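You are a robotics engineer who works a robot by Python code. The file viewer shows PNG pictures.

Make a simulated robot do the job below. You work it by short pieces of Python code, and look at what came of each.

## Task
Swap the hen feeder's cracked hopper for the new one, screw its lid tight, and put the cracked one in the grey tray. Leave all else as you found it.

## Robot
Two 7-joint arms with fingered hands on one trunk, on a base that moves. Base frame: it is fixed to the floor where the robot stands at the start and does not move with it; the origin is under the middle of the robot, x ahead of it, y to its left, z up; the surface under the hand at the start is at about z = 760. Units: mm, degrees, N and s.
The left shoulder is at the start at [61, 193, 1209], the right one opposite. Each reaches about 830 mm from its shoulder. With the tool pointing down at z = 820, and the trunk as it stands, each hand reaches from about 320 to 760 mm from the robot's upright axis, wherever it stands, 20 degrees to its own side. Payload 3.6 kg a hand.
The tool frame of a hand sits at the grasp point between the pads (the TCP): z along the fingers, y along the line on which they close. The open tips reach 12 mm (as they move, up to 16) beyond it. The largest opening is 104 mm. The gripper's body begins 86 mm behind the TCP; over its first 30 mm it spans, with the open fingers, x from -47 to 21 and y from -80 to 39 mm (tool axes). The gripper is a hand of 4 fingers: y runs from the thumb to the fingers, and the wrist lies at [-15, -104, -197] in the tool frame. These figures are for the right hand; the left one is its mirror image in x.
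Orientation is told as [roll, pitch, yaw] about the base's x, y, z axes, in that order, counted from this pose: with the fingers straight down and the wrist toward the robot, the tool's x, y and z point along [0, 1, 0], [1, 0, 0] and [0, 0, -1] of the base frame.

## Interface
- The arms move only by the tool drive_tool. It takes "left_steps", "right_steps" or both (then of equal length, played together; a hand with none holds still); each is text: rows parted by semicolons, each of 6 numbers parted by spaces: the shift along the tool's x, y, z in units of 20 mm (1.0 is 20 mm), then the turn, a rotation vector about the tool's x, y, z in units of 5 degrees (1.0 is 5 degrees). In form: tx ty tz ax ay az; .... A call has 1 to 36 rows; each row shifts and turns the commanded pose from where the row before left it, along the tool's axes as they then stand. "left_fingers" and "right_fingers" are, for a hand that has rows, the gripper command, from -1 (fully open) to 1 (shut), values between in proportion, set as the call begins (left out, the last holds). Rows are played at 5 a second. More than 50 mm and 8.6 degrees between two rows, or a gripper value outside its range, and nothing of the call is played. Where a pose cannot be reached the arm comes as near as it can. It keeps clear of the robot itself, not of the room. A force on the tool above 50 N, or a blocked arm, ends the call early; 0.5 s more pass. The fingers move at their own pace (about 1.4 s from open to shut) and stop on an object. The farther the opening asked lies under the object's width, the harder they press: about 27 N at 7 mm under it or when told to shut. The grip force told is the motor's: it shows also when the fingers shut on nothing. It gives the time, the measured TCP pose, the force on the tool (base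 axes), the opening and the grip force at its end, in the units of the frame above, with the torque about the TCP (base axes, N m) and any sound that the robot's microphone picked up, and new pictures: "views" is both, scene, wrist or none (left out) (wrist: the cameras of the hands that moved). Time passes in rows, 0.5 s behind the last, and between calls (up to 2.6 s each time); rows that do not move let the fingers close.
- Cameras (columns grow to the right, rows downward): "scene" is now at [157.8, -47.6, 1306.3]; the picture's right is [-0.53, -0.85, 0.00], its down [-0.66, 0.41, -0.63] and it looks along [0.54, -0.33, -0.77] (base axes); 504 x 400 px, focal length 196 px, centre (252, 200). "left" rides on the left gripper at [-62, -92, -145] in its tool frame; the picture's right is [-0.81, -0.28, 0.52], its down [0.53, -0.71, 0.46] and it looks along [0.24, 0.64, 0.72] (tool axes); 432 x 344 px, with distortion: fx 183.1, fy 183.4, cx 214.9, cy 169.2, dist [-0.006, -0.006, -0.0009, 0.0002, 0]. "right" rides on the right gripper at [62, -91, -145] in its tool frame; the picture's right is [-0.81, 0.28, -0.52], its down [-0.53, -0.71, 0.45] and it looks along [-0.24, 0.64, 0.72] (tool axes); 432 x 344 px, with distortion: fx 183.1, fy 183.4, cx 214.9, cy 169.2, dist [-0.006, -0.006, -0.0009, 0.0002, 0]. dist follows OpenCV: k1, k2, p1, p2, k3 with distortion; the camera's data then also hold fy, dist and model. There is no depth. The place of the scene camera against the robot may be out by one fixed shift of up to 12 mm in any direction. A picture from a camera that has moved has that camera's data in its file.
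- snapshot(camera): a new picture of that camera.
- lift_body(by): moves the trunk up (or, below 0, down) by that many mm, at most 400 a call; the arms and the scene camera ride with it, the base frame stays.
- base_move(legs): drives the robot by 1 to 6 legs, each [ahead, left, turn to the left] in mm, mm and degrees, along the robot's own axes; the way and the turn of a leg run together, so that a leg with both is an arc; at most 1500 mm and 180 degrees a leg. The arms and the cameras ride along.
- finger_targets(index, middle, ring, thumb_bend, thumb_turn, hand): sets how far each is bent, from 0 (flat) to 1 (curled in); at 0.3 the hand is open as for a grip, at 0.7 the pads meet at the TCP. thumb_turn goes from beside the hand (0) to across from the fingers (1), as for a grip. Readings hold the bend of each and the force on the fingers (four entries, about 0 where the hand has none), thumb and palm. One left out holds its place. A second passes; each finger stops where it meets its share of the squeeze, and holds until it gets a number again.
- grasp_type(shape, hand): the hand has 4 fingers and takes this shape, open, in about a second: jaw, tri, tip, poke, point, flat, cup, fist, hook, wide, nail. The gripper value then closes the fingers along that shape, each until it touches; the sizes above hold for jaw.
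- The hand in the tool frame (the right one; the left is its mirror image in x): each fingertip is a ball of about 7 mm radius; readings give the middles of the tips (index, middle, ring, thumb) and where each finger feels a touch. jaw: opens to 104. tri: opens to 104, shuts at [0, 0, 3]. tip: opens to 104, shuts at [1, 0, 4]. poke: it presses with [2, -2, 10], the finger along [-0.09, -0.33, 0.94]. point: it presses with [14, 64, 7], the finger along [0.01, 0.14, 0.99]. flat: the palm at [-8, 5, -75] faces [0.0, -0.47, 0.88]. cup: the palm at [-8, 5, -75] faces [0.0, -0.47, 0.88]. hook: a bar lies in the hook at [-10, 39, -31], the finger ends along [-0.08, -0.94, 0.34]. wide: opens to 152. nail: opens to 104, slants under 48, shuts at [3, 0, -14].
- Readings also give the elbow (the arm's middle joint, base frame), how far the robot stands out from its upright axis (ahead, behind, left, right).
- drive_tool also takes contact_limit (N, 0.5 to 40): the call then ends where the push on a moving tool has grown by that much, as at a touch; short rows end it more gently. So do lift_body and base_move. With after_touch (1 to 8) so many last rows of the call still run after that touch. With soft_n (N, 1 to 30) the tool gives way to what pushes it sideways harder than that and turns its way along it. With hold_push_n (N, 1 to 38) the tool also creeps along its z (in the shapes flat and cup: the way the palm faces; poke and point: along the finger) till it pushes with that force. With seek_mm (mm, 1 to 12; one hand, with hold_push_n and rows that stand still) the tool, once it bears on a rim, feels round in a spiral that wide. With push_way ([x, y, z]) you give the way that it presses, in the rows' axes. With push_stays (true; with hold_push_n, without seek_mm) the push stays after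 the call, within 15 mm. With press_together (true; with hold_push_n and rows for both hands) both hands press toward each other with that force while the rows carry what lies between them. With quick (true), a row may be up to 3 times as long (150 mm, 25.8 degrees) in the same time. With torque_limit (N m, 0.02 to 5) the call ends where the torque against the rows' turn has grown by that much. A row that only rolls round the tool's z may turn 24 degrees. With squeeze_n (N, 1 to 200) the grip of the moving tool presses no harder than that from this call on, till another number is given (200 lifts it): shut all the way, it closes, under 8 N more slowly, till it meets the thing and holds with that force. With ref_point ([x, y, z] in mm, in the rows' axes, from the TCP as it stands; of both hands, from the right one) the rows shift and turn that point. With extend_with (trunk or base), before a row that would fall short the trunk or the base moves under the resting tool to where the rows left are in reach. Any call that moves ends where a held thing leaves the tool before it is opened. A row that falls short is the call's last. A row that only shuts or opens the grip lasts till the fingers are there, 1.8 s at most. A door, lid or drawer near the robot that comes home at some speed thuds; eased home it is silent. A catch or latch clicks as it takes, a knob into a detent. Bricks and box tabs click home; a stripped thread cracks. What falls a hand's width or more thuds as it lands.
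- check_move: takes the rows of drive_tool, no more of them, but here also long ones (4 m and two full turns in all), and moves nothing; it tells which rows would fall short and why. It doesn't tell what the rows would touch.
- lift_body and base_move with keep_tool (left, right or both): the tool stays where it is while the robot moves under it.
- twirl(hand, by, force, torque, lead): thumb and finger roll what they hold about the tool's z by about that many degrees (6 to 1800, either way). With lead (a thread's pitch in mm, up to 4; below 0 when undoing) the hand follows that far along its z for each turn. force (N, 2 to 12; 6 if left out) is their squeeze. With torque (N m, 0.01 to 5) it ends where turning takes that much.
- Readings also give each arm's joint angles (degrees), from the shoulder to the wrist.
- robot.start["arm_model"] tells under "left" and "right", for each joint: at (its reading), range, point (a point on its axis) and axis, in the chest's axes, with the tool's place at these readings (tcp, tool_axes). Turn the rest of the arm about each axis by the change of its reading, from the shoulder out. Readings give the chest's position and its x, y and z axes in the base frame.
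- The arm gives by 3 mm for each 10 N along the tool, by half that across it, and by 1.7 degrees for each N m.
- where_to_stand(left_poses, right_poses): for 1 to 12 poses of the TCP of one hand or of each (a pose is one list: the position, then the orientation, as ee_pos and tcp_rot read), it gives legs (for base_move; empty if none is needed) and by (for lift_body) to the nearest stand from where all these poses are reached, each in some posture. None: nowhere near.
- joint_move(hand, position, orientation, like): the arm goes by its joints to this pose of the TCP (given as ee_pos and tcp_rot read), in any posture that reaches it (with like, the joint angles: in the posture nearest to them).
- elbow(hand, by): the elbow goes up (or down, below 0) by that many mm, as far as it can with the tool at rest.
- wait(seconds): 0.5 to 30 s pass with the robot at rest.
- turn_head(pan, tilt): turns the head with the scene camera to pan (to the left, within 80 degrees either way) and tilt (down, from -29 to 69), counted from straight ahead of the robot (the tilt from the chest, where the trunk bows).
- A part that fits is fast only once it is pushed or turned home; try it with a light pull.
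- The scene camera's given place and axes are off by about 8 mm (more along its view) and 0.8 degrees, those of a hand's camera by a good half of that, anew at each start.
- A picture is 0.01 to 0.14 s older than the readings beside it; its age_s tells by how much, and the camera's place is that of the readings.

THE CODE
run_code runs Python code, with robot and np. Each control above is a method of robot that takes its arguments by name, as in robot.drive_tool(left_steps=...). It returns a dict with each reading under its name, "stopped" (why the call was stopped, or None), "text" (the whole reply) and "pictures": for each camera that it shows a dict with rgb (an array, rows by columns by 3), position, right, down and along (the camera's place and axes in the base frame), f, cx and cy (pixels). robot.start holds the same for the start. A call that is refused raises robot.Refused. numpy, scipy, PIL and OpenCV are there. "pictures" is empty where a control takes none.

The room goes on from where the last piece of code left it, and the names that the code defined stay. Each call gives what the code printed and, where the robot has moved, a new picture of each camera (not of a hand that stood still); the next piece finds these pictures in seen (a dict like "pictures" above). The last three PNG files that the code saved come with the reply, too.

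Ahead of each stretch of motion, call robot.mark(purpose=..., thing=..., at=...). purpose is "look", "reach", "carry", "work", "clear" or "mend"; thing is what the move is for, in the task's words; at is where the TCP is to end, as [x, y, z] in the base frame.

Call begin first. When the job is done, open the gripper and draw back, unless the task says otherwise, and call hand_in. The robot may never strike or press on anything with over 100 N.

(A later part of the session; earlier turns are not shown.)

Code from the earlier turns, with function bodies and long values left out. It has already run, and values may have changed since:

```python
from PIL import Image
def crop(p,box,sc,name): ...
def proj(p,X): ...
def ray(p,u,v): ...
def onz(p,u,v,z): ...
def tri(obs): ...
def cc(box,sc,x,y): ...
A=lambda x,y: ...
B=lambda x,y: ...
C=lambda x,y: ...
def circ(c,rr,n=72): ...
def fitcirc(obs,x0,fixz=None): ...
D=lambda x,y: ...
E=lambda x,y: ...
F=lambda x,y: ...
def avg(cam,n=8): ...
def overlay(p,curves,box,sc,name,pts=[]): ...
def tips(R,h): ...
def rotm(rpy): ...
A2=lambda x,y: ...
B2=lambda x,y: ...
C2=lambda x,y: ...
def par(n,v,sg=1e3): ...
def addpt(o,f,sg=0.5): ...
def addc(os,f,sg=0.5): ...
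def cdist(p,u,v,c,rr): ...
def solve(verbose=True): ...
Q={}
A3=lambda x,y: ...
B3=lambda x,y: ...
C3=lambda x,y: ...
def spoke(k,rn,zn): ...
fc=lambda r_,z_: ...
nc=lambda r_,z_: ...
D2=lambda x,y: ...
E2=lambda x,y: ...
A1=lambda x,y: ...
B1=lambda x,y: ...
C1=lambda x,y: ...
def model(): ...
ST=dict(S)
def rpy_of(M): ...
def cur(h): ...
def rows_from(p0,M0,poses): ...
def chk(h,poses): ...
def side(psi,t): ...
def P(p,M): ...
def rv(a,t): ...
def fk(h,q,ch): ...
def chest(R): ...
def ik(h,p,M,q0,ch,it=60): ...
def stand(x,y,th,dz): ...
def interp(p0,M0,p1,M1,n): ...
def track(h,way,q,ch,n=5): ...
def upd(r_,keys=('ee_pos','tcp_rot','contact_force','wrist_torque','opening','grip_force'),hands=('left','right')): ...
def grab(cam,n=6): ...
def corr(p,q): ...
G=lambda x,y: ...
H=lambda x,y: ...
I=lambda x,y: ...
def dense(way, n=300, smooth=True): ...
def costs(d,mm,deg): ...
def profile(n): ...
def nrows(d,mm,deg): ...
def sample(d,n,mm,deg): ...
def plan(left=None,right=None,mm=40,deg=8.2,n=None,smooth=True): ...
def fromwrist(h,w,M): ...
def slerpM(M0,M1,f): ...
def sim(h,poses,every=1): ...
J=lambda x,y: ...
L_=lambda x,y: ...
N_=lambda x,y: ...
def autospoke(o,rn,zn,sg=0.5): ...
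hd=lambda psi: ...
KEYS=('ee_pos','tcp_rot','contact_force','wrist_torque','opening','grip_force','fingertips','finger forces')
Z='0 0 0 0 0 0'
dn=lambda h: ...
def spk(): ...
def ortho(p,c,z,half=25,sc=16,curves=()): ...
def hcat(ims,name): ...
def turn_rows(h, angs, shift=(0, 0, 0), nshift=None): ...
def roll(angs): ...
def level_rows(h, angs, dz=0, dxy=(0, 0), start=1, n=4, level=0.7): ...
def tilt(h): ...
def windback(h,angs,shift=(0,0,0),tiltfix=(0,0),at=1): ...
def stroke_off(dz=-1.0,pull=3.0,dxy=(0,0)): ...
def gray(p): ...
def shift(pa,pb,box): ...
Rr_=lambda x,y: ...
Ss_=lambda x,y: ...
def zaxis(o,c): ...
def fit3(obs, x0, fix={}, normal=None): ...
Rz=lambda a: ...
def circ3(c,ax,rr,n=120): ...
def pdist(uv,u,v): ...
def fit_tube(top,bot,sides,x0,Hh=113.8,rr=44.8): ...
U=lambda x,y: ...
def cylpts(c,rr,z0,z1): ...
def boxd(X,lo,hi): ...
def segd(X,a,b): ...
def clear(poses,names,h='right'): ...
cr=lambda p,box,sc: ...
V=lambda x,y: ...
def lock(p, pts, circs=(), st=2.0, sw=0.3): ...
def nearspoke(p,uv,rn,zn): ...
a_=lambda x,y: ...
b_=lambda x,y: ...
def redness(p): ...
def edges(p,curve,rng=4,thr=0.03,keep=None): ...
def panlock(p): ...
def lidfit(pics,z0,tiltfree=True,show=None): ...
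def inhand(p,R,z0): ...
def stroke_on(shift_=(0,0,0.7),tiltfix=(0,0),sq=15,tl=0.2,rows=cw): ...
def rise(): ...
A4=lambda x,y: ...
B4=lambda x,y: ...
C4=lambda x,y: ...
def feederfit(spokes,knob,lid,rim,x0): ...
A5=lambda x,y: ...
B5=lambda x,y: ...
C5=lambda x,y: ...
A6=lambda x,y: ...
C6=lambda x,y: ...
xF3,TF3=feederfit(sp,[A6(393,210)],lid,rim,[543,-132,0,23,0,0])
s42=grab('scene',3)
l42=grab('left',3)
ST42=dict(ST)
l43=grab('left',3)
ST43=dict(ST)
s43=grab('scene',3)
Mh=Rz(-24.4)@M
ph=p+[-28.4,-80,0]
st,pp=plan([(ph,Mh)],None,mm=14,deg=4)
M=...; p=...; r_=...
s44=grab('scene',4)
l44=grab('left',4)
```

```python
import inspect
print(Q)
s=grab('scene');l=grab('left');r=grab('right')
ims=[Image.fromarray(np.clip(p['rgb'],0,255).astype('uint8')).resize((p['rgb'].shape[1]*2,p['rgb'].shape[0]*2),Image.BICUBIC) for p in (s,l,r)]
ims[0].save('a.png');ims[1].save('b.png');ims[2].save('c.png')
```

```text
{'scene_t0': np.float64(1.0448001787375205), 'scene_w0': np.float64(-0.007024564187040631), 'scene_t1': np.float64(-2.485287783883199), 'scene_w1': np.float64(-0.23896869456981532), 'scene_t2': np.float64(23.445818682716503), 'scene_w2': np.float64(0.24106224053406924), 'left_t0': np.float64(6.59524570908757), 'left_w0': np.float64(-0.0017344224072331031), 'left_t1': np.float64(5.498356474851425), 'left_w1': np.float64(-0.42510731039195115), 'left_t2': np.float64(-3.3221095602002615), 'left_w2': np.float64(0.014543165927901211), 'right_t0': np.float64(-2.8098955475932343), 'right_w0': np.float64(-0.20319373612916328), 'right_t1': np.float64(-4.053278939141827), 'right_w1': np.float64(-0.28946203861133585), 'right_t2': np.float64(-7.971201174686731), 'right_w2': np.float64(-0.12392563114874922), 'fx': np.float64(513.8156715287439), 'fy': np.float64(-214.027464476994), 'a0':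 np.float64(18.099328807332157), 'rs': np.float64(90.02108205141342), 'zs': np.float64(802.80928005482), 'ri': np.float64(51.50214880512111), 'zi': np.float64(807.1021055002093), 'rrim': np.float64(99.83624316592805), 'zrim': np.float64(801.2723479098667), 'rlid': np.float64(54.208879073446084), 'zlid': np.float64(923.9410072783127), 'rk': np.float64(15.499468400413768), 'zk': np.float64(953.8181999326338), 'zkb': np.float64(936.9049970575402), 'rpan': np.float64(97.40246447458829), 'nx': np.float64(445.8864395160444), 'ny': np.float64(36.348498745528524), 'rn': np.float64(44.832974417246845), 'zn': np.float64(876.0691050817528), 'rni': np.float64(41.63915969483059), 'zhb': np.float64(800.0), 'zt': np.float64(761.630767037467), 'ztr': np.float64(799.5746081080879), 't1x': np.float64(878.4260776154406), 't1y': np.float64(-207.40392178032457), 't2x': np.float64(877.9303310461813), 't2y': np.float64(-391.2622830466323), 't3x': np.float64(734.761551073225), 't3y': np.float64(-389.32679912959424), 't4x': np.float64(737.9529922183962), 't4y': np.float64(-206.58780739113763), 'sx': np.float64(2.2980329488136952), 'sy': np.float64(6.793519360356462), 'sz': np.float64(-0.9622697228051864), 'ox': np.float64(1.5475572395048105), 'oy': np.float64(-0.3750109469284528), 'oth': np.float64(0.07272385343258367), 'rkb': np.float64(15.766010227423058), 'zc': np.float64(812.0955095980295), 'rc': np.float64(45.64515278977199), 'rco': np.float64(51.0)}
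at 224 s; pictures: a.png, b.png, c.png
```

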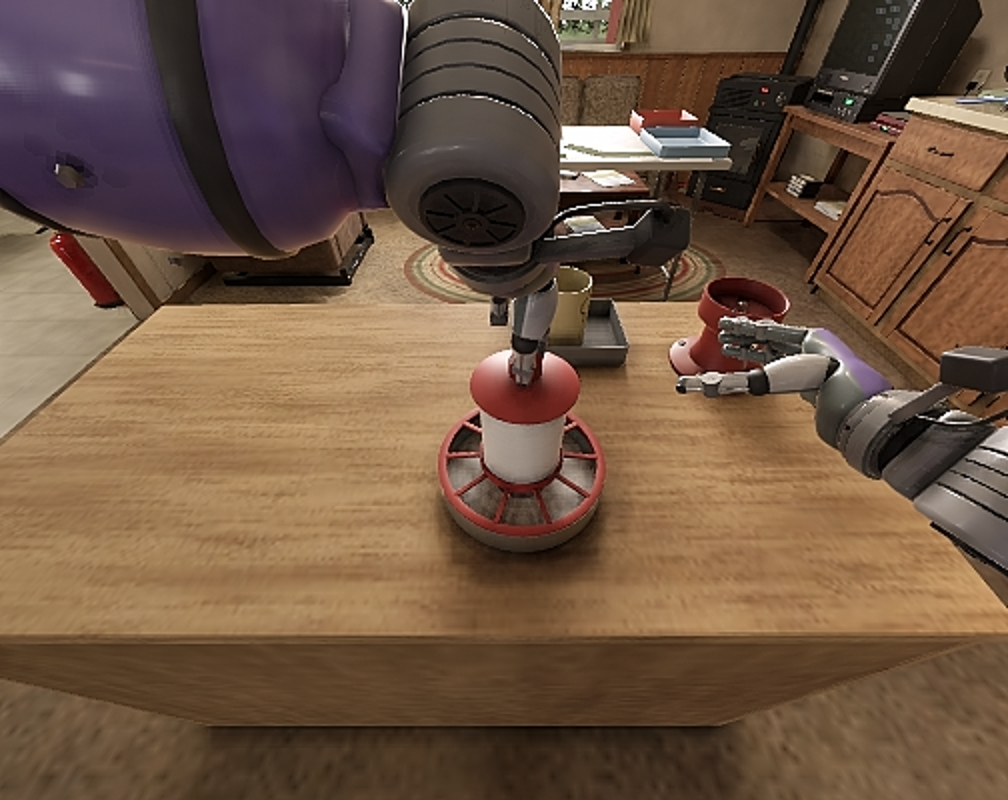

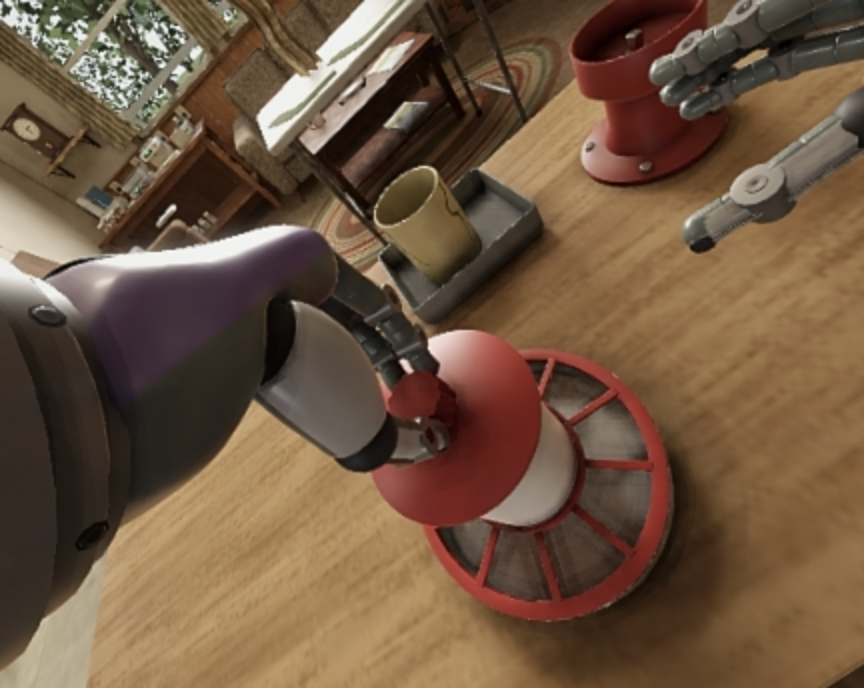

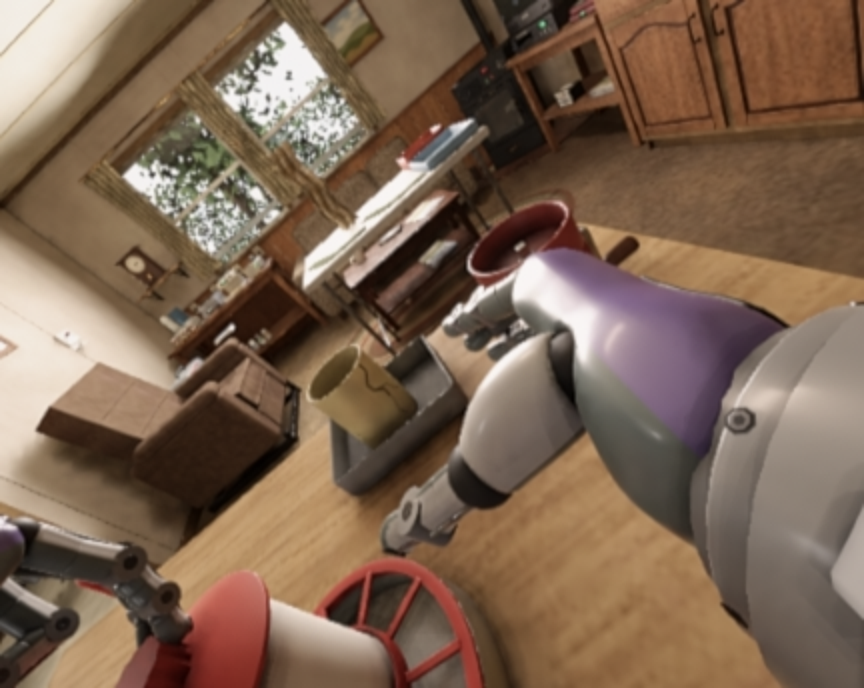

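```python
robot.mark(purpose='mend',thing='hen feeder',at=[515.5,-213.5,947.5])
r_=upd(robot.drive_tool(left_steps='0 0 0.06 0 0 0;0 0 0.05 0 0 0;0 0 0 0 0 0'),KEYS,hands=('left',))
```

```text
t 224.7 stopped: None
  left {'ee_pos': [515.6, -213.4, 949.4], 'tcp_rot': [0.1, -0.2, -9.5], 'contact_force': [0.1, 0.1, -1.2], 'wrist_torque': [-0.03, -0.01, -0.04], 'opening': 22.8, 'grip_force': 15.9, 'fingertips': [[-9.5, 14.4, 4.4], [9.0, 17.2, 4.1], [24.9, -5.0, -65.0], [0.0, -21.1, 1.4]], 'finger forces': [5.7, 8.1, 0.0, 0.0, 14.3, 0.0]}
  | left joints allow a turn about the tool's z of: [200.0, -140.0]
at 225 s; pictures: scene
```

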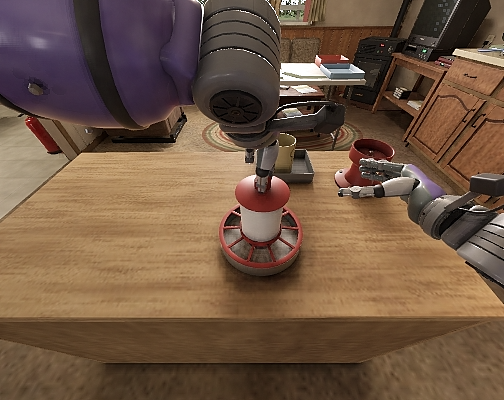

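```python
robot.mark(purpose='reach',thing='lid',at=[515.5,-213.4,974])
r_=upd(robot.drive_tool(left_steps='0 0 0.03 0 0 0;0 0 0 0 0 0;0 0 -0.3 0 0 0;0 0 -0.5 0 0 0;0 0 -0.45 0 0 0',left_fingers=-0.6),KEYS,hands=('left',))
r_=upd(robot.grasp_type(shape='wide',hand='left'),KEYS,hands=('left',))
s=grab('scene');l=grab('left');r=grab('right')
x=lidfit([s,r,l],922,False,show='a.png')
print(inhand(l,ST,921.5))
overlay(corr(s,Q),spk()+model(),(210,160,320,290),7,'b.png')
```

```text
t 228.2 stopped: None
  left {'ee_pos': [515.5, -214.5, 971.2], 'tcp_rot': [0.2, -0.1, -9.4], 'contact_force': [-0.1, 0.5, 0.0], 'wrist_torque': [0.0, 0.02, 0.04], 'opening': 82.0, 'grip_force': 0.1, 'fingertips': [[-9.0, 48.6, 3.6], [8.4, 49.6, 3.4], [25.4, -7.4, -55.6], [0.5, -49.2, 3.4]], 'finger forces': [0.1, 0.0, 0.1, 0.0, 0.0, 0.0]}
  | left joints allow a turn about the tool's z of: [170.0, -140.0]
t 229.2 stopped: None
  left {'ee_pos': [515.3, -214.6, 970.8], 'tcp_rot': [0.2, -0.1, -9.4], 'contact_force': [0.0, 0.4, -0.6], 'wrist_torque': [-0.01, 0.03, -0.02], 'opening': 150.8, 'grip_force': 0.0, 'fingertips': [[-5.4, 82.3, -13.4], [10.8, 81.8, -12.8], [27.9, 74.1, -12.0], [1.0, -83.4, -13.8]], 'finger forces': [0.0, 0.1, 0.0, 0.0, 0.0, 0.1]}
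   scene lock [-1.  -2.1 -0.7] 78   right lock [ 8.   3.3 -9.8] 32   left lock [-0.6 -1.3 -1.3] 59
 lid [ 513.56 -214.49  923.32    0.      0.  ] [71, 1, 48]
[ 1.8 -0.9 48.7]
at 230 s; pictures: scene, left, a.png, b.png
```

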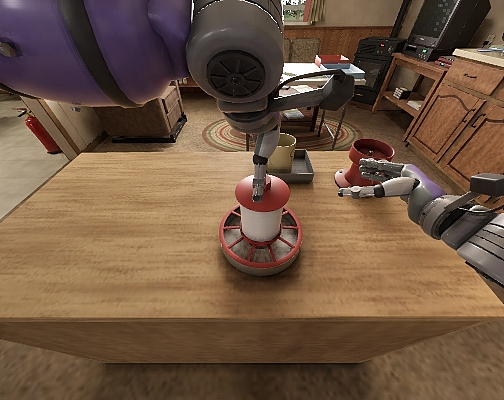

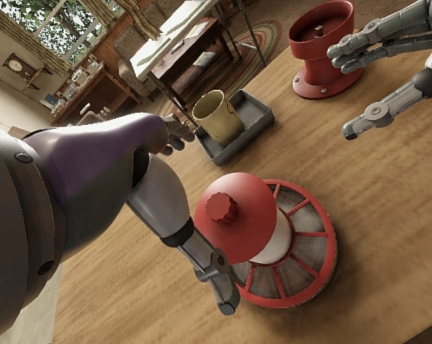

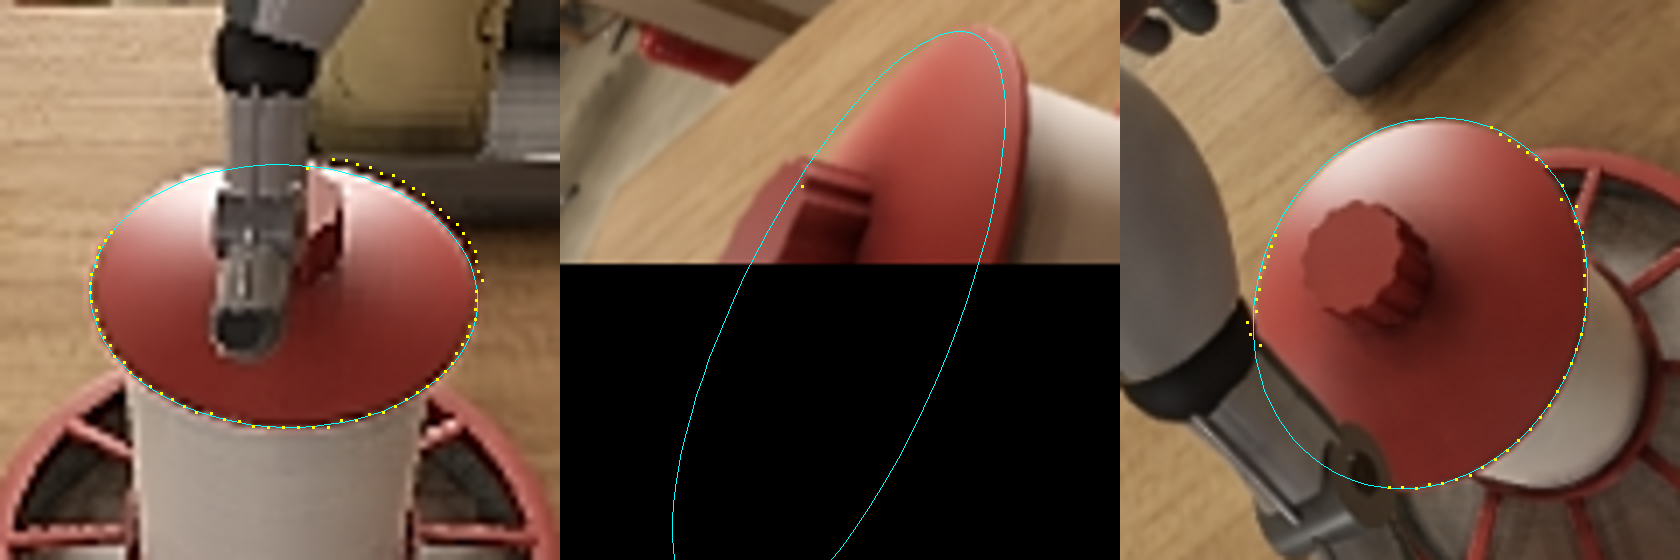

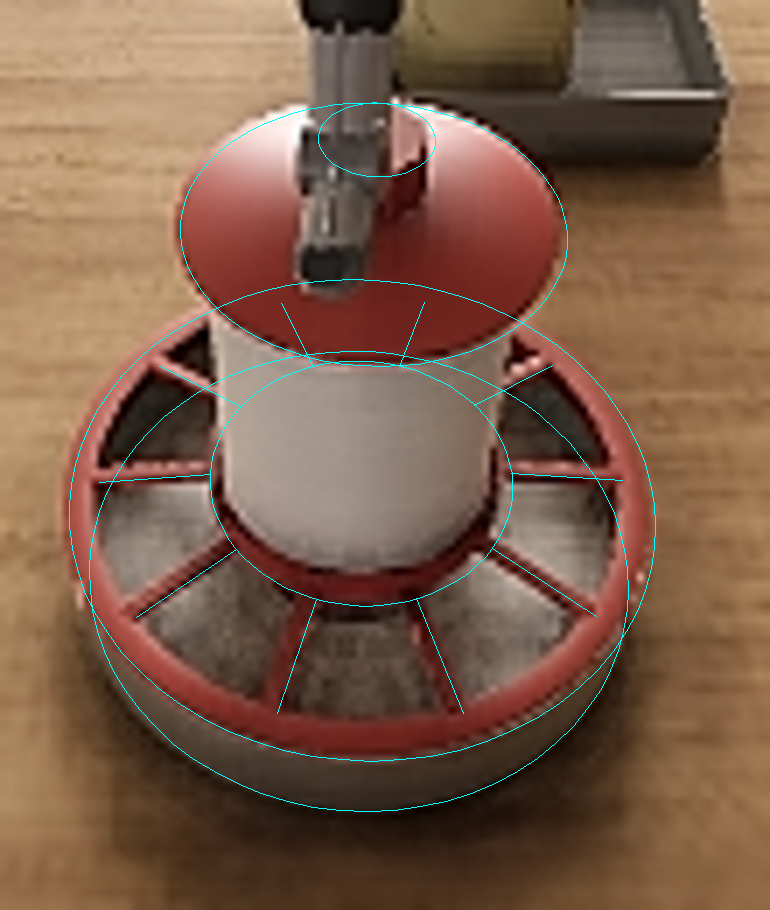

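```python
S_before=s; L_before=l
robot.mark(purpose='reach',thing='lid',at=[514,-217.5,919])
rows='-0.08 -0.02 0.6 0 0 0;-0.06 -0.02 0.8 0 0 0;0 0 0.7 0 0 0;0 0 0.4 0 0 0'
r_=upd(robot.drive_tool(left_steps=rows,left_fingers=-0.7),KEYS,hands=('left',))
s=grab('scene');l=grab('left');r=grab('right')
print(inhand(l,ST,921.5))
print([t.round(1) for t in tips(ST,'left')])
Image.fromarray(np.clip(l['rgb'],0,255).astype('uint8')).resize((1296,1032),Image.BICUBIC).save('a.png')
Image.fromarray(np.clip(r['rgb'],0,255).astype('uint8')).crop((0,200,260,344)).resize((1300,720),Image.BICUBIC).save('b.png')
```

```text
t 231.7 stopped: None
  left {'ee_pos': [514.0, -217.8, 922.9], 'tcp_rot': [0.2, -0.1, -9.4], 'contact_force': [-0.7, 0.0, 0.0], 'wrist_torque': [0.02, 0.02, 0.01], 'opening': 130.8, 'grip_force': 0.0, 'fingertips': [[-5.1, 71.8, -4.3], [11.0, 71.7, -4.6], [27.7, 72.6, -7.7], [0.1, -73.3, -7.2]], 'finger forces': [0.0, 0.0, 0.0, 0.0, 0.1, 0.0]}
  | left joints allow a turn about the tool's z of: [210.0, -120.0]
[-2.6  3.3  2.4]
[array([ 584. , -234.6,  927.3]), array([ 586.5, -218.7,  927.7]), array([ 590.1, -202.4,  930.8]), array([ 441.7, -205.8,  930. ])]
at 233 s; pictures: scene, left, a.png, b.png
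```

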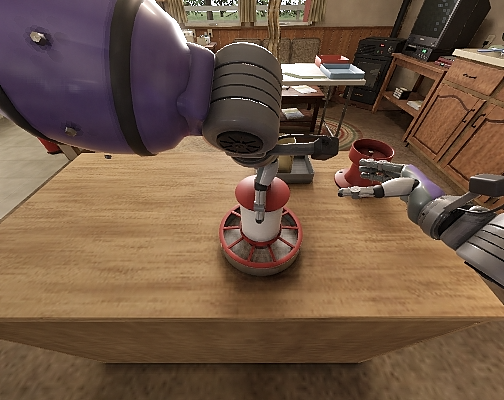

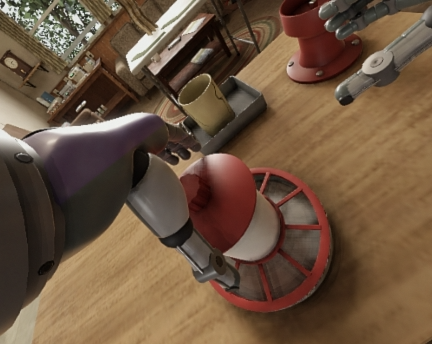

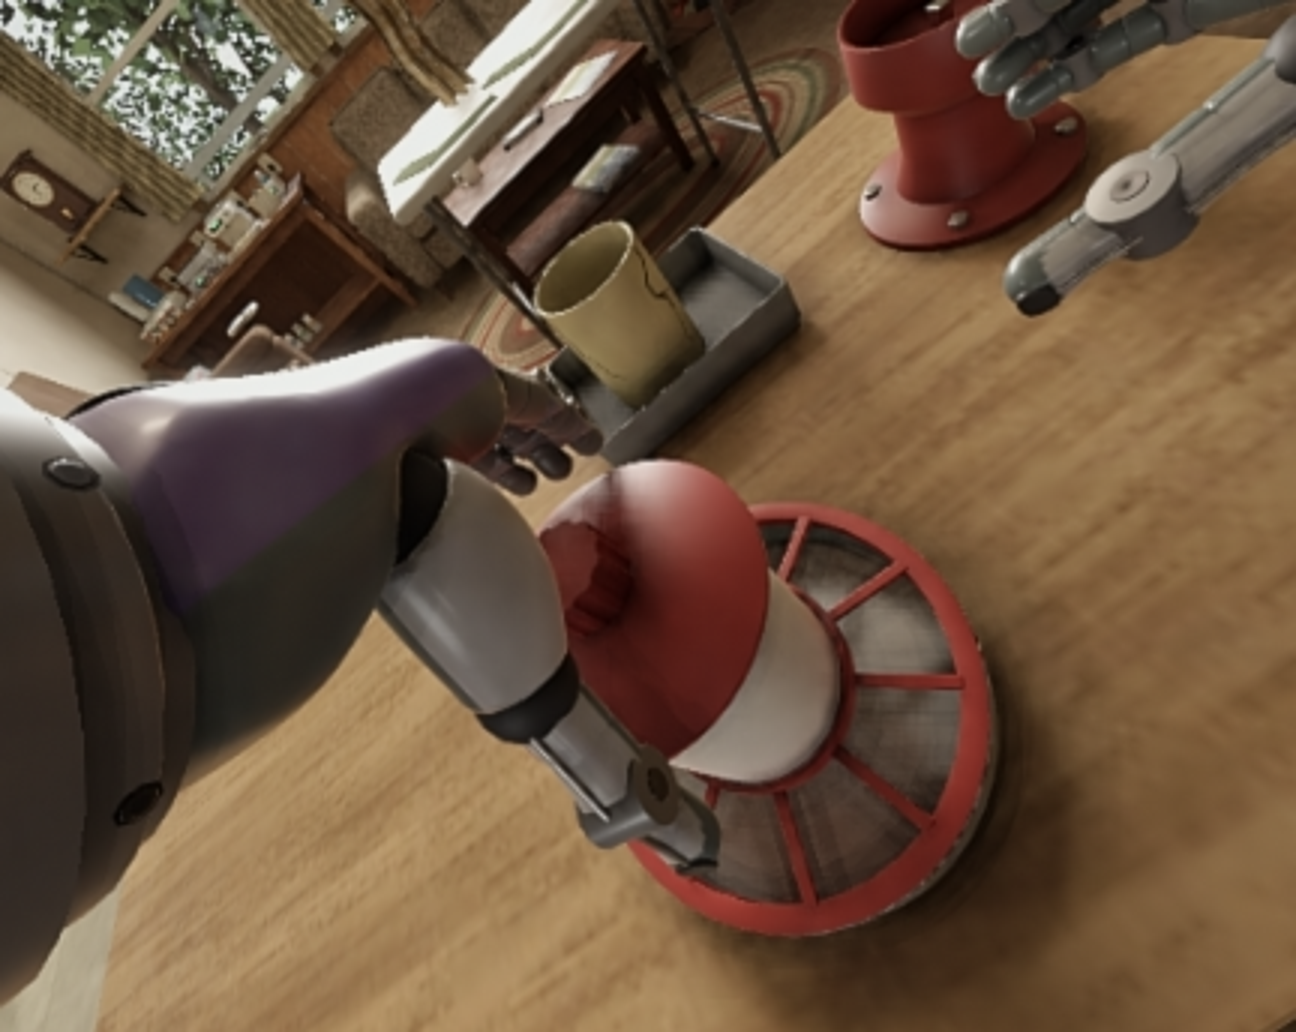

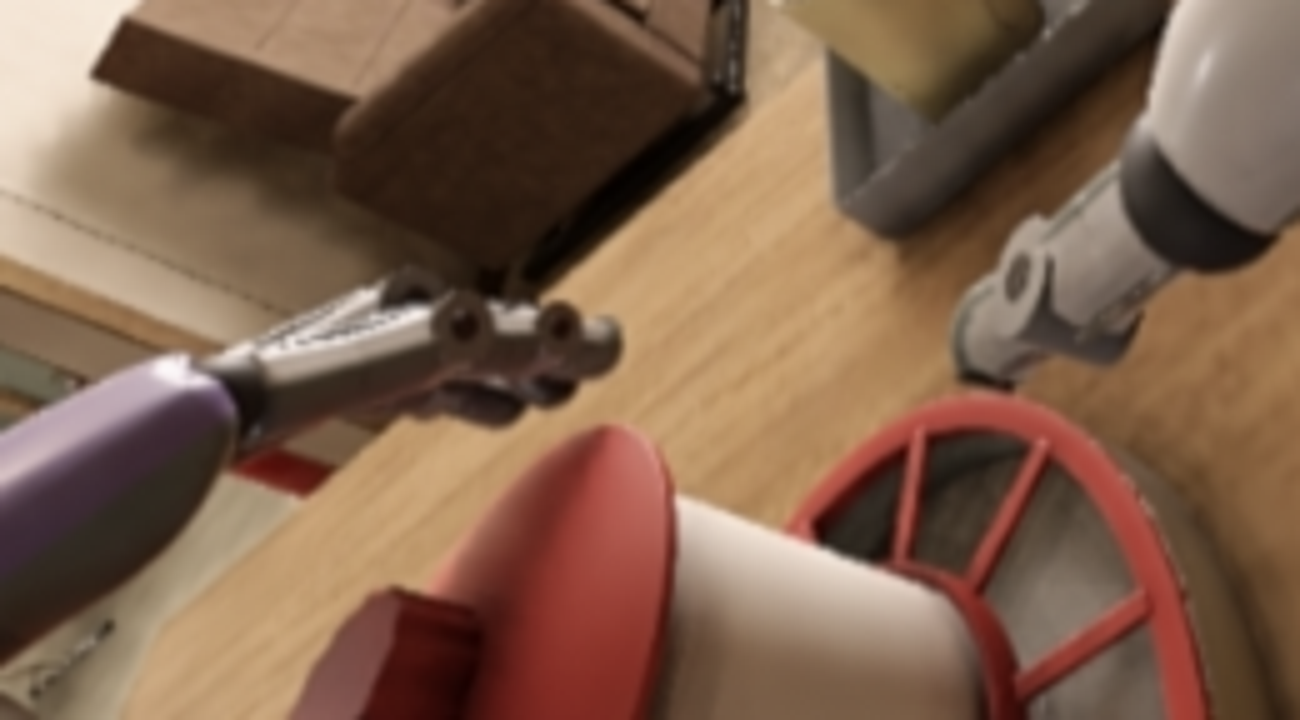

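```python
C=np.array([514.7,-212.7,921.5])
ims=[]
for p,box,sc in ((l,(160,120,300,280),5),(r,(40,230,180,344),6),(s,(225,165,305,245),9)):
    pc=corr(p,Q)
    ims.append(overlay(pc,[circ(C,54.2,90),circ([*C[:2],954],15.5,60)],box,sc,None,pts=tips(ST,'left')))
hcat(ims,'a.png')
```

```text
at 233 s; pictures: none, as the robot has not moved
```

View a.png

```text
The path a.png is not an absolute path, it should start with `/`. Maybe you meant /a.png?
```

```python
import os
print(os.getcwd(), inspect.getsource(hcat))
W=sum(i.width for i in ims);H=max(i.height for i in ims)
im=Image.new('RGB',(W,H));x0=0
for i in ims: im.paste(i,(x0,0)); x0+=i.width
im.save('ov1.png')
```

```text
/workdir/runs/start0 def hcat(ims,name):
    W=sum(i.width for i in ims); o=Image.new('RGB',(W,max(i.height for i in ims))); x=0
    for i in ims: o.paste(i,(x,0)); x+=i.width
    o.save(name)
at 233 s; pictures: none, as the robot has not moved
```

View /workdir/runs/start0/ov1.png

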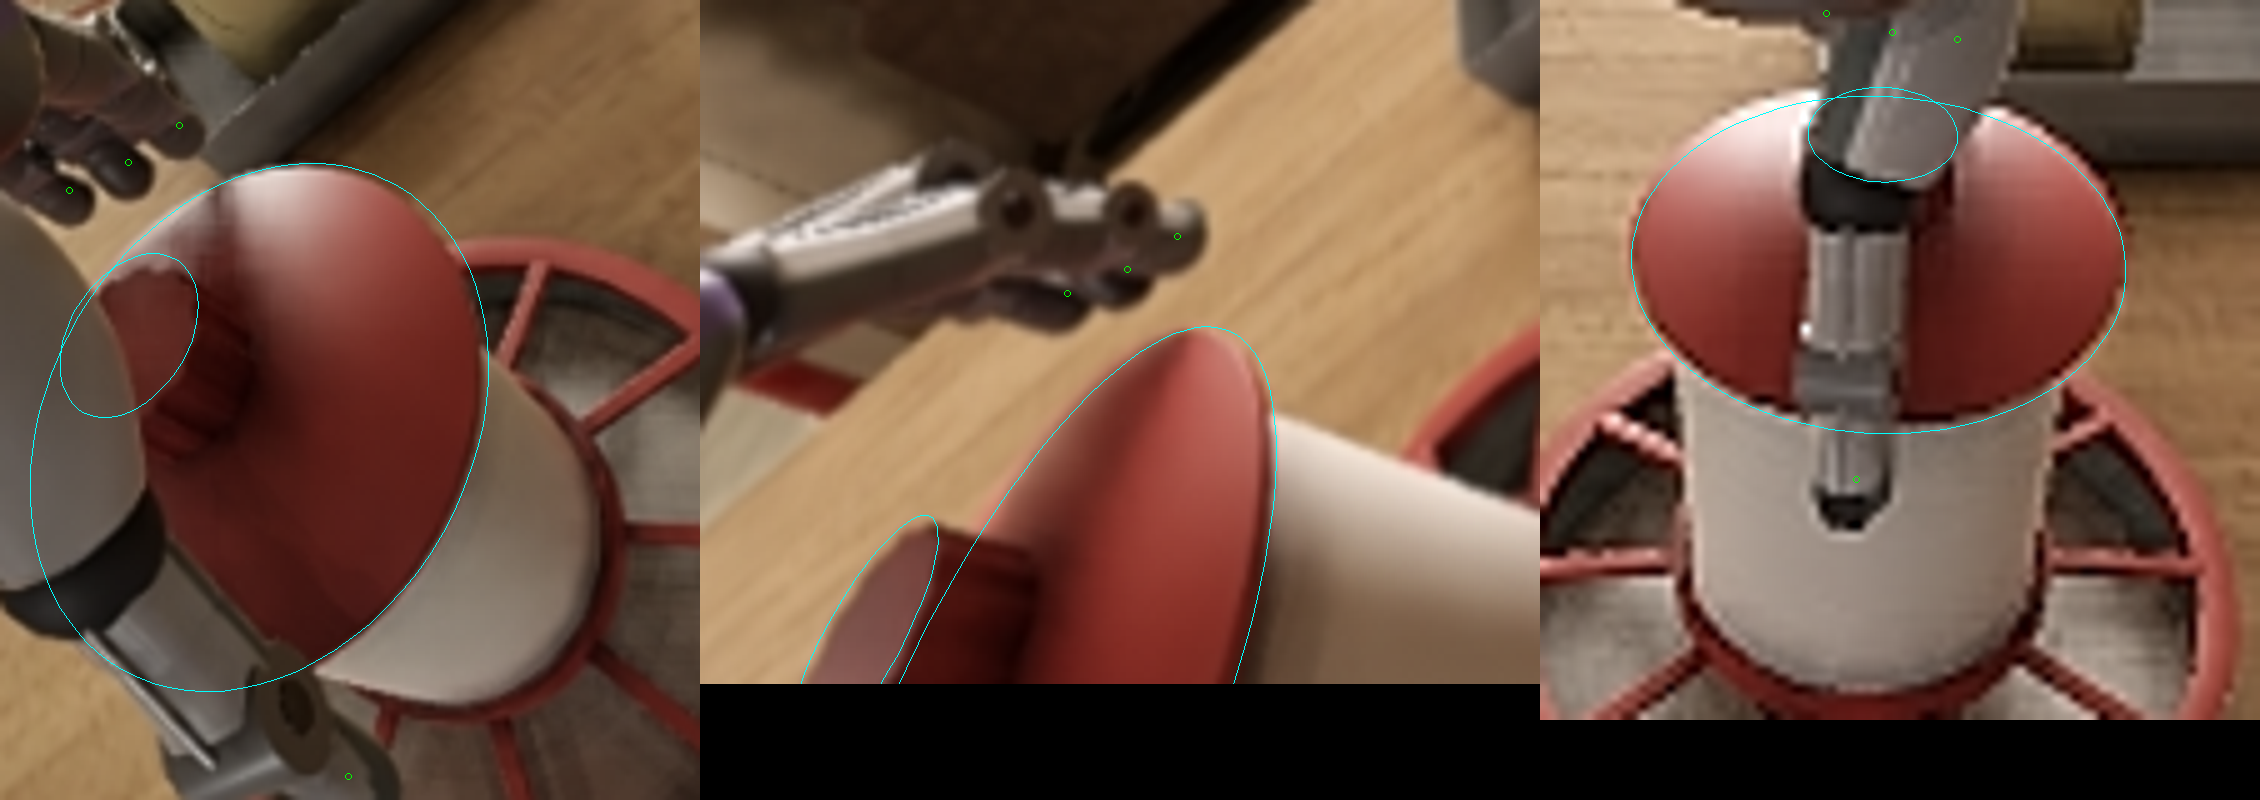

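```python
robot.mark(purpose='reach',thing='lid',at=[514,-217.5,918])
r_=upd(robot.drive_tool(left_steps='0 0 0.25 0 0 0;'+';'.join([Z]*6),left_fingers=1,squeeze_n=20),KEYS+('touch',),hands=('left',))
s=grab('scene');l=grab('left');r=grab('right')
print([t.round(1) for t in tips(ST,'left')])
ims=[]
for p,box,sc in ((l,(160,120,300,280),5),(r,(40,230,180,344),6),(s,(225,165,305,245),9)):
    pc=corr(p,Q)
    ims.append(overlay(pc,[circ(C,54.2,90)],box,sc,None,pts=tips(ST,'left')))
hcat(ims,'ov2.png')
```

```text
t 234.8 stopped: None
  left {'ee_pos': [513.5, -216.7, 918.5], 'tcp_rot': [0.0, 0.1, -9.5], 'contact_force': [-1.2, -0.7, 1.8], 'wrist_torque': [-0.02, 0.21, -0.1], 'opening': 98.4, 'grip_force': 20.1, 'fingertips': [[-5.8, 59.8, 2.0], [11.6, 56.3, 3.8], [28.0, 53.7, 0.1], [-0.3, -59.2, 2.0]], 'finger forces': [11.4, 6.5, 2.7, 0.0, 20.6, 0.0], 'touch': [[-5.0, 53.8, -5.1], [11.0, 53.7, -2.6], [25.8, 50.1, -2.8], [0.4, -51.7, -5.6]]}
  | left joints allow a turn about the tool's z of: [210.0, -120.0]
[array([ 571.5, -232.3,  916.4]), array([ 570.9, -214.6,  914.6]), array([ 571.1, -197.9,  918.3]), array([ 455.1, -207.2,  916.6])]
at 236 s; pictures: scene, left
```

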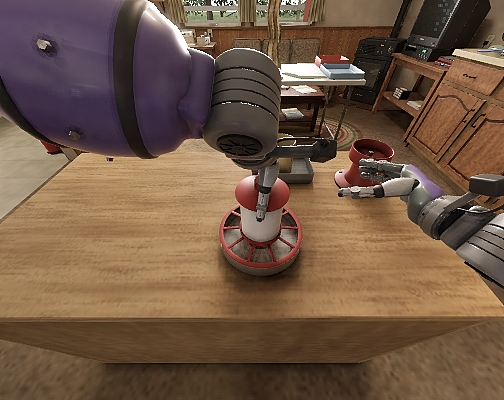

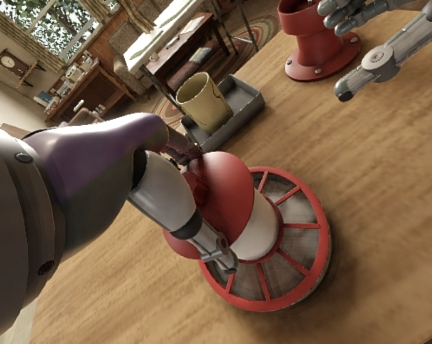

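```python
S0=s;L0=l;R0=r
robot.mark(purpose='work',thing='lid',at=[514,-216,918])
r_=upd(robot.drive_tool(left_steps=';'.join([Z]*2)+';'+roll([-1.5]*34),hold_push_n=10,torque_limit=0.38,ref_point=[4,1,0]),KEYS+('touch',),hands=('left',))
s=grab('scene');l=grab('left');r=grab('right')
a=overlay(corr(S0,Q),spk(),(210,160,320,290),7,None);b=overlay(corr(s,Q),spk(),(210,160,320,290),7,None)
hcat([a,b],'t1.png')
```

```text
t 241.2 stopped: stopped in row 12 (left hand): the torque grew by the amount asked; the commanded pose is now the measured one
  left {'ee_pos': [513.4, -217.7, 918.6], 'tcp_rot': [0.0, 0.2, -22.2], 'contact_force': [-2.1, -0.2, 1.7], 'wrist_torque': [-0.02, 0.14, 0.16], 'opening': 101.6, 'grip_force': 20.0, 'fingertips': [[-5.6, 58.8, 1.9], [10.5, 53.2, 5.3], [27.2, 51.5, 0.9], [1.0, -60.8, 1.4]], 'finger forces': [12.1, 7.2, 3.5, 0.0, 22.2, 0.1], 'touch': [[-4.8, 52.3, -5.1], [11.1, 53.2, -2.1], [26.1, 49.1, -1.3], [0.4, -53.2, -4.8]]}
  | left joints allow a turn about the tool's z of: [200.0, -150.0]
  | stopped in row 12 (left hand): the torque grew by the amount asked; the commanded pose is now the measured one
at 243 s; pictures: scene, left, t1.png
```

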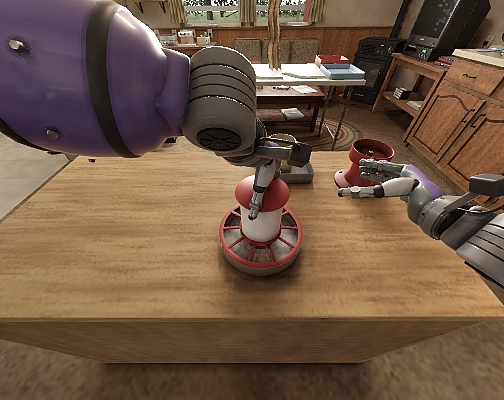

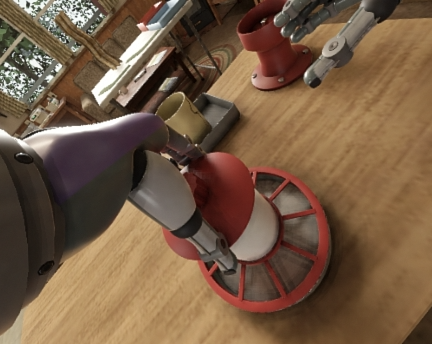

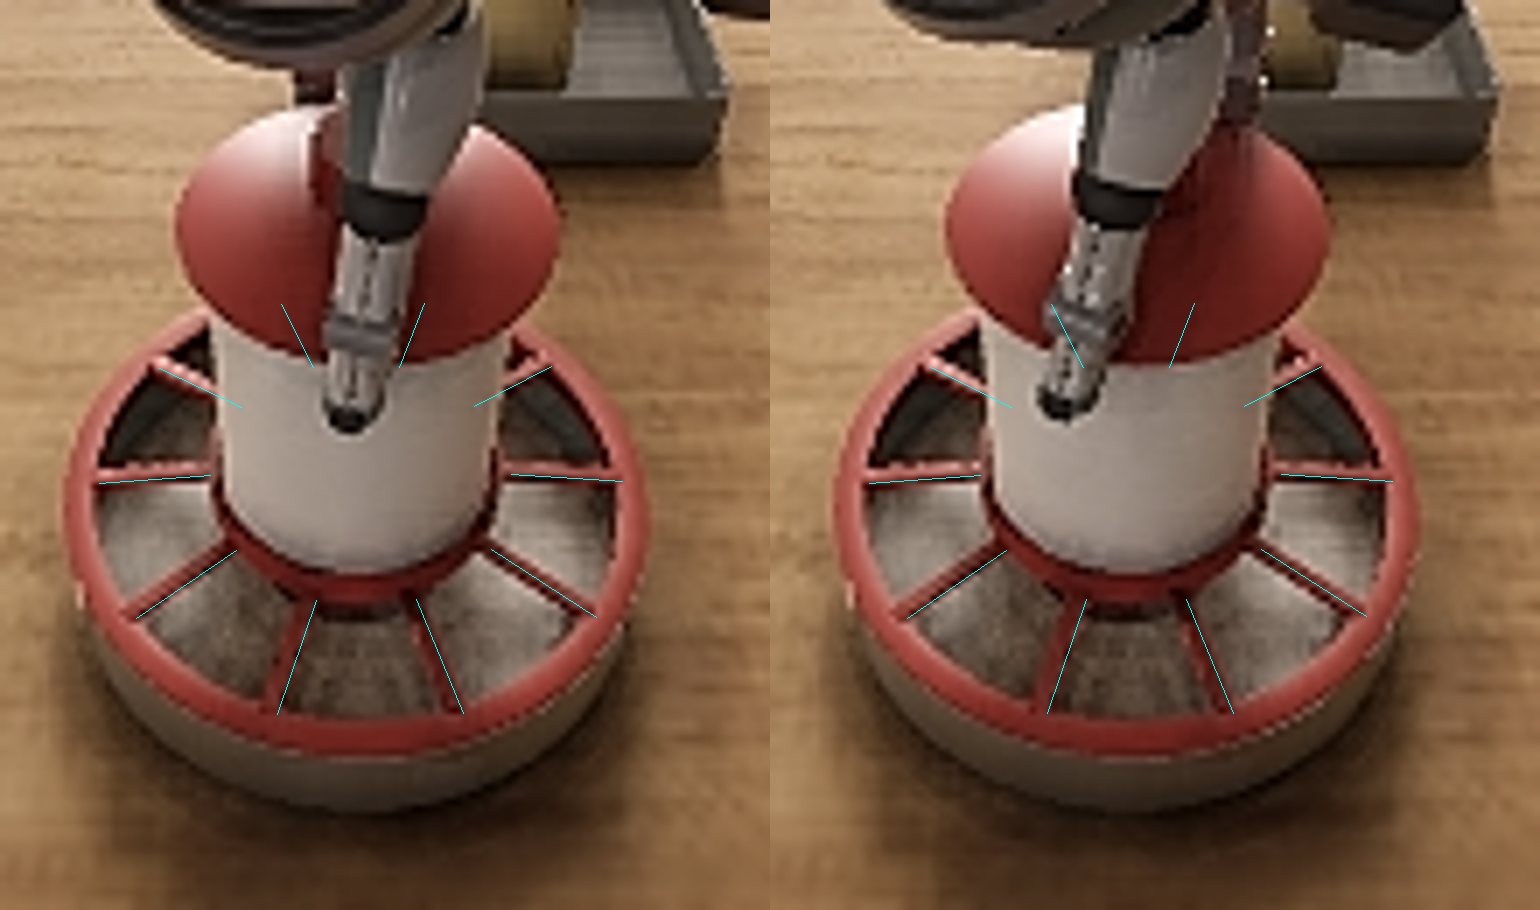

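```python
robot.mark(purpose='work',thing='lid',at=[514,-217,918])
r_=upd(robot.drive_tool(left_steps=';'.join([Z]*1)+';'+roll([-1.5]*35),hold_push_n=12,torque_limit=0.3,ref_point=[4,0,0]),KEYS+('touch',),hands=('left',))
s=grab('scene');l=grab('left');r=grab('right')
a=overlay(corr(S0,Q),spk(),(210,160,320,290),7,None);b=overlay(corr(s,Q),spk(),(210,160,320,290),7,None)
hcat([a,b],'t2.png')
```

```text
t 244.8 stopped: stopped in row 5 (left hand): the torque grew by the amount asked; the commanded pose is now the measured one
  left {'ee_pos': [514.1, -217.3, 917.7], 'tcp_rot': [-0.2, 0.5, -26.0], 'contact_force': [-0.4, -2.7, 2.1], 'wrist_torque': [0.09, 0.29, 0.27], 'opening': 102.4, 'grip_force': 20.4, 'fingertips': [[-5.6, 58.8, 1.9], [11.1, 53.6, 4.0], [27.2, 53.4, -0.3], [1.1, -60.3, 1.2]], 'finger forces': [11.3, 8.6, 4.3, 0.0, 22.5, 0.0], 'touch': [[-4.2, 53.3, -5.1], [11.4, 52.0, -3.2], [25.2, 49.1, -3.1], [1.2, -53.2, -4.8]]}
  | left joints allow a turn about the tool's z of: [190.0, -140.0]
  | stopped in row 5 (left hand): the torque grew by the amount asked; the commanded pose is now the measured one
at 246 s; pictures: scene, left, t2.png
```

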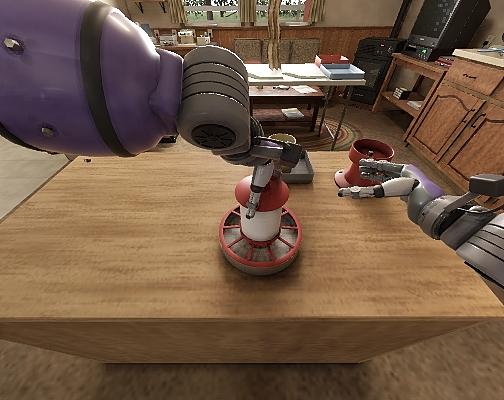

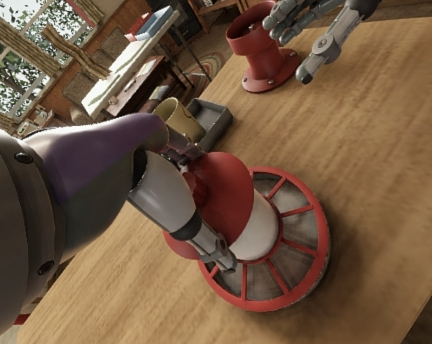

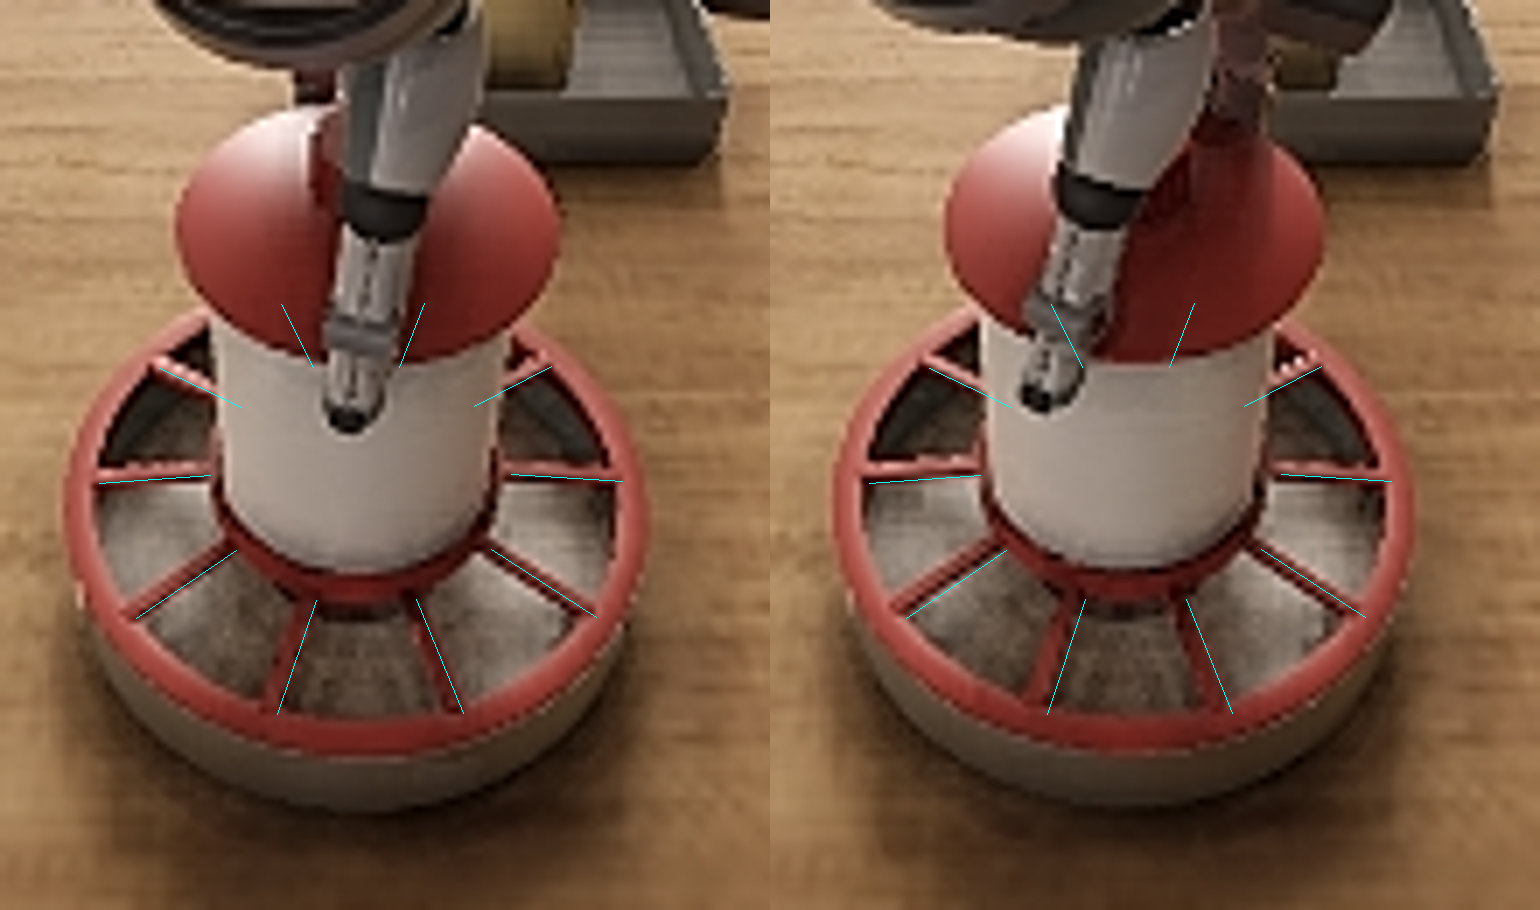

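```python
def big(p,box,sc,g=1.0):
    a=np.clip(np.asarray(p['rgb'],float)*g,0,255).astype('uint8')
    im=Image.fromarray(a).crop(box); return im.resize((im.width*sc,im.height*sc),Image.BICUBIC)
l=grab('left',12); r=grab('right',12)
hcat([big(L0,(170,155,230,215),12,1.8),big(l,(170,155,230,215),12,1.8)],'k1.png')
hcat([big(R0,(50,290,130,344),10,1.6),big(r,(50,290,130,344),10,1.6)],'k2.png')
for p in (S0,s,L0,l):
    print(p['cam'],panlock(p)[1:])
```

```text
scene (array([-1.1, -2.2, -0.5]), 74)
scene (array([-2.8, -2.7, -0.2]), 75)
left (array([-1.1, -2.5, -0.2]), 60)
left (array([-2. , -2.1, -0.9]), 60)
at 249 s; pictures: k1.png, k2.png
```

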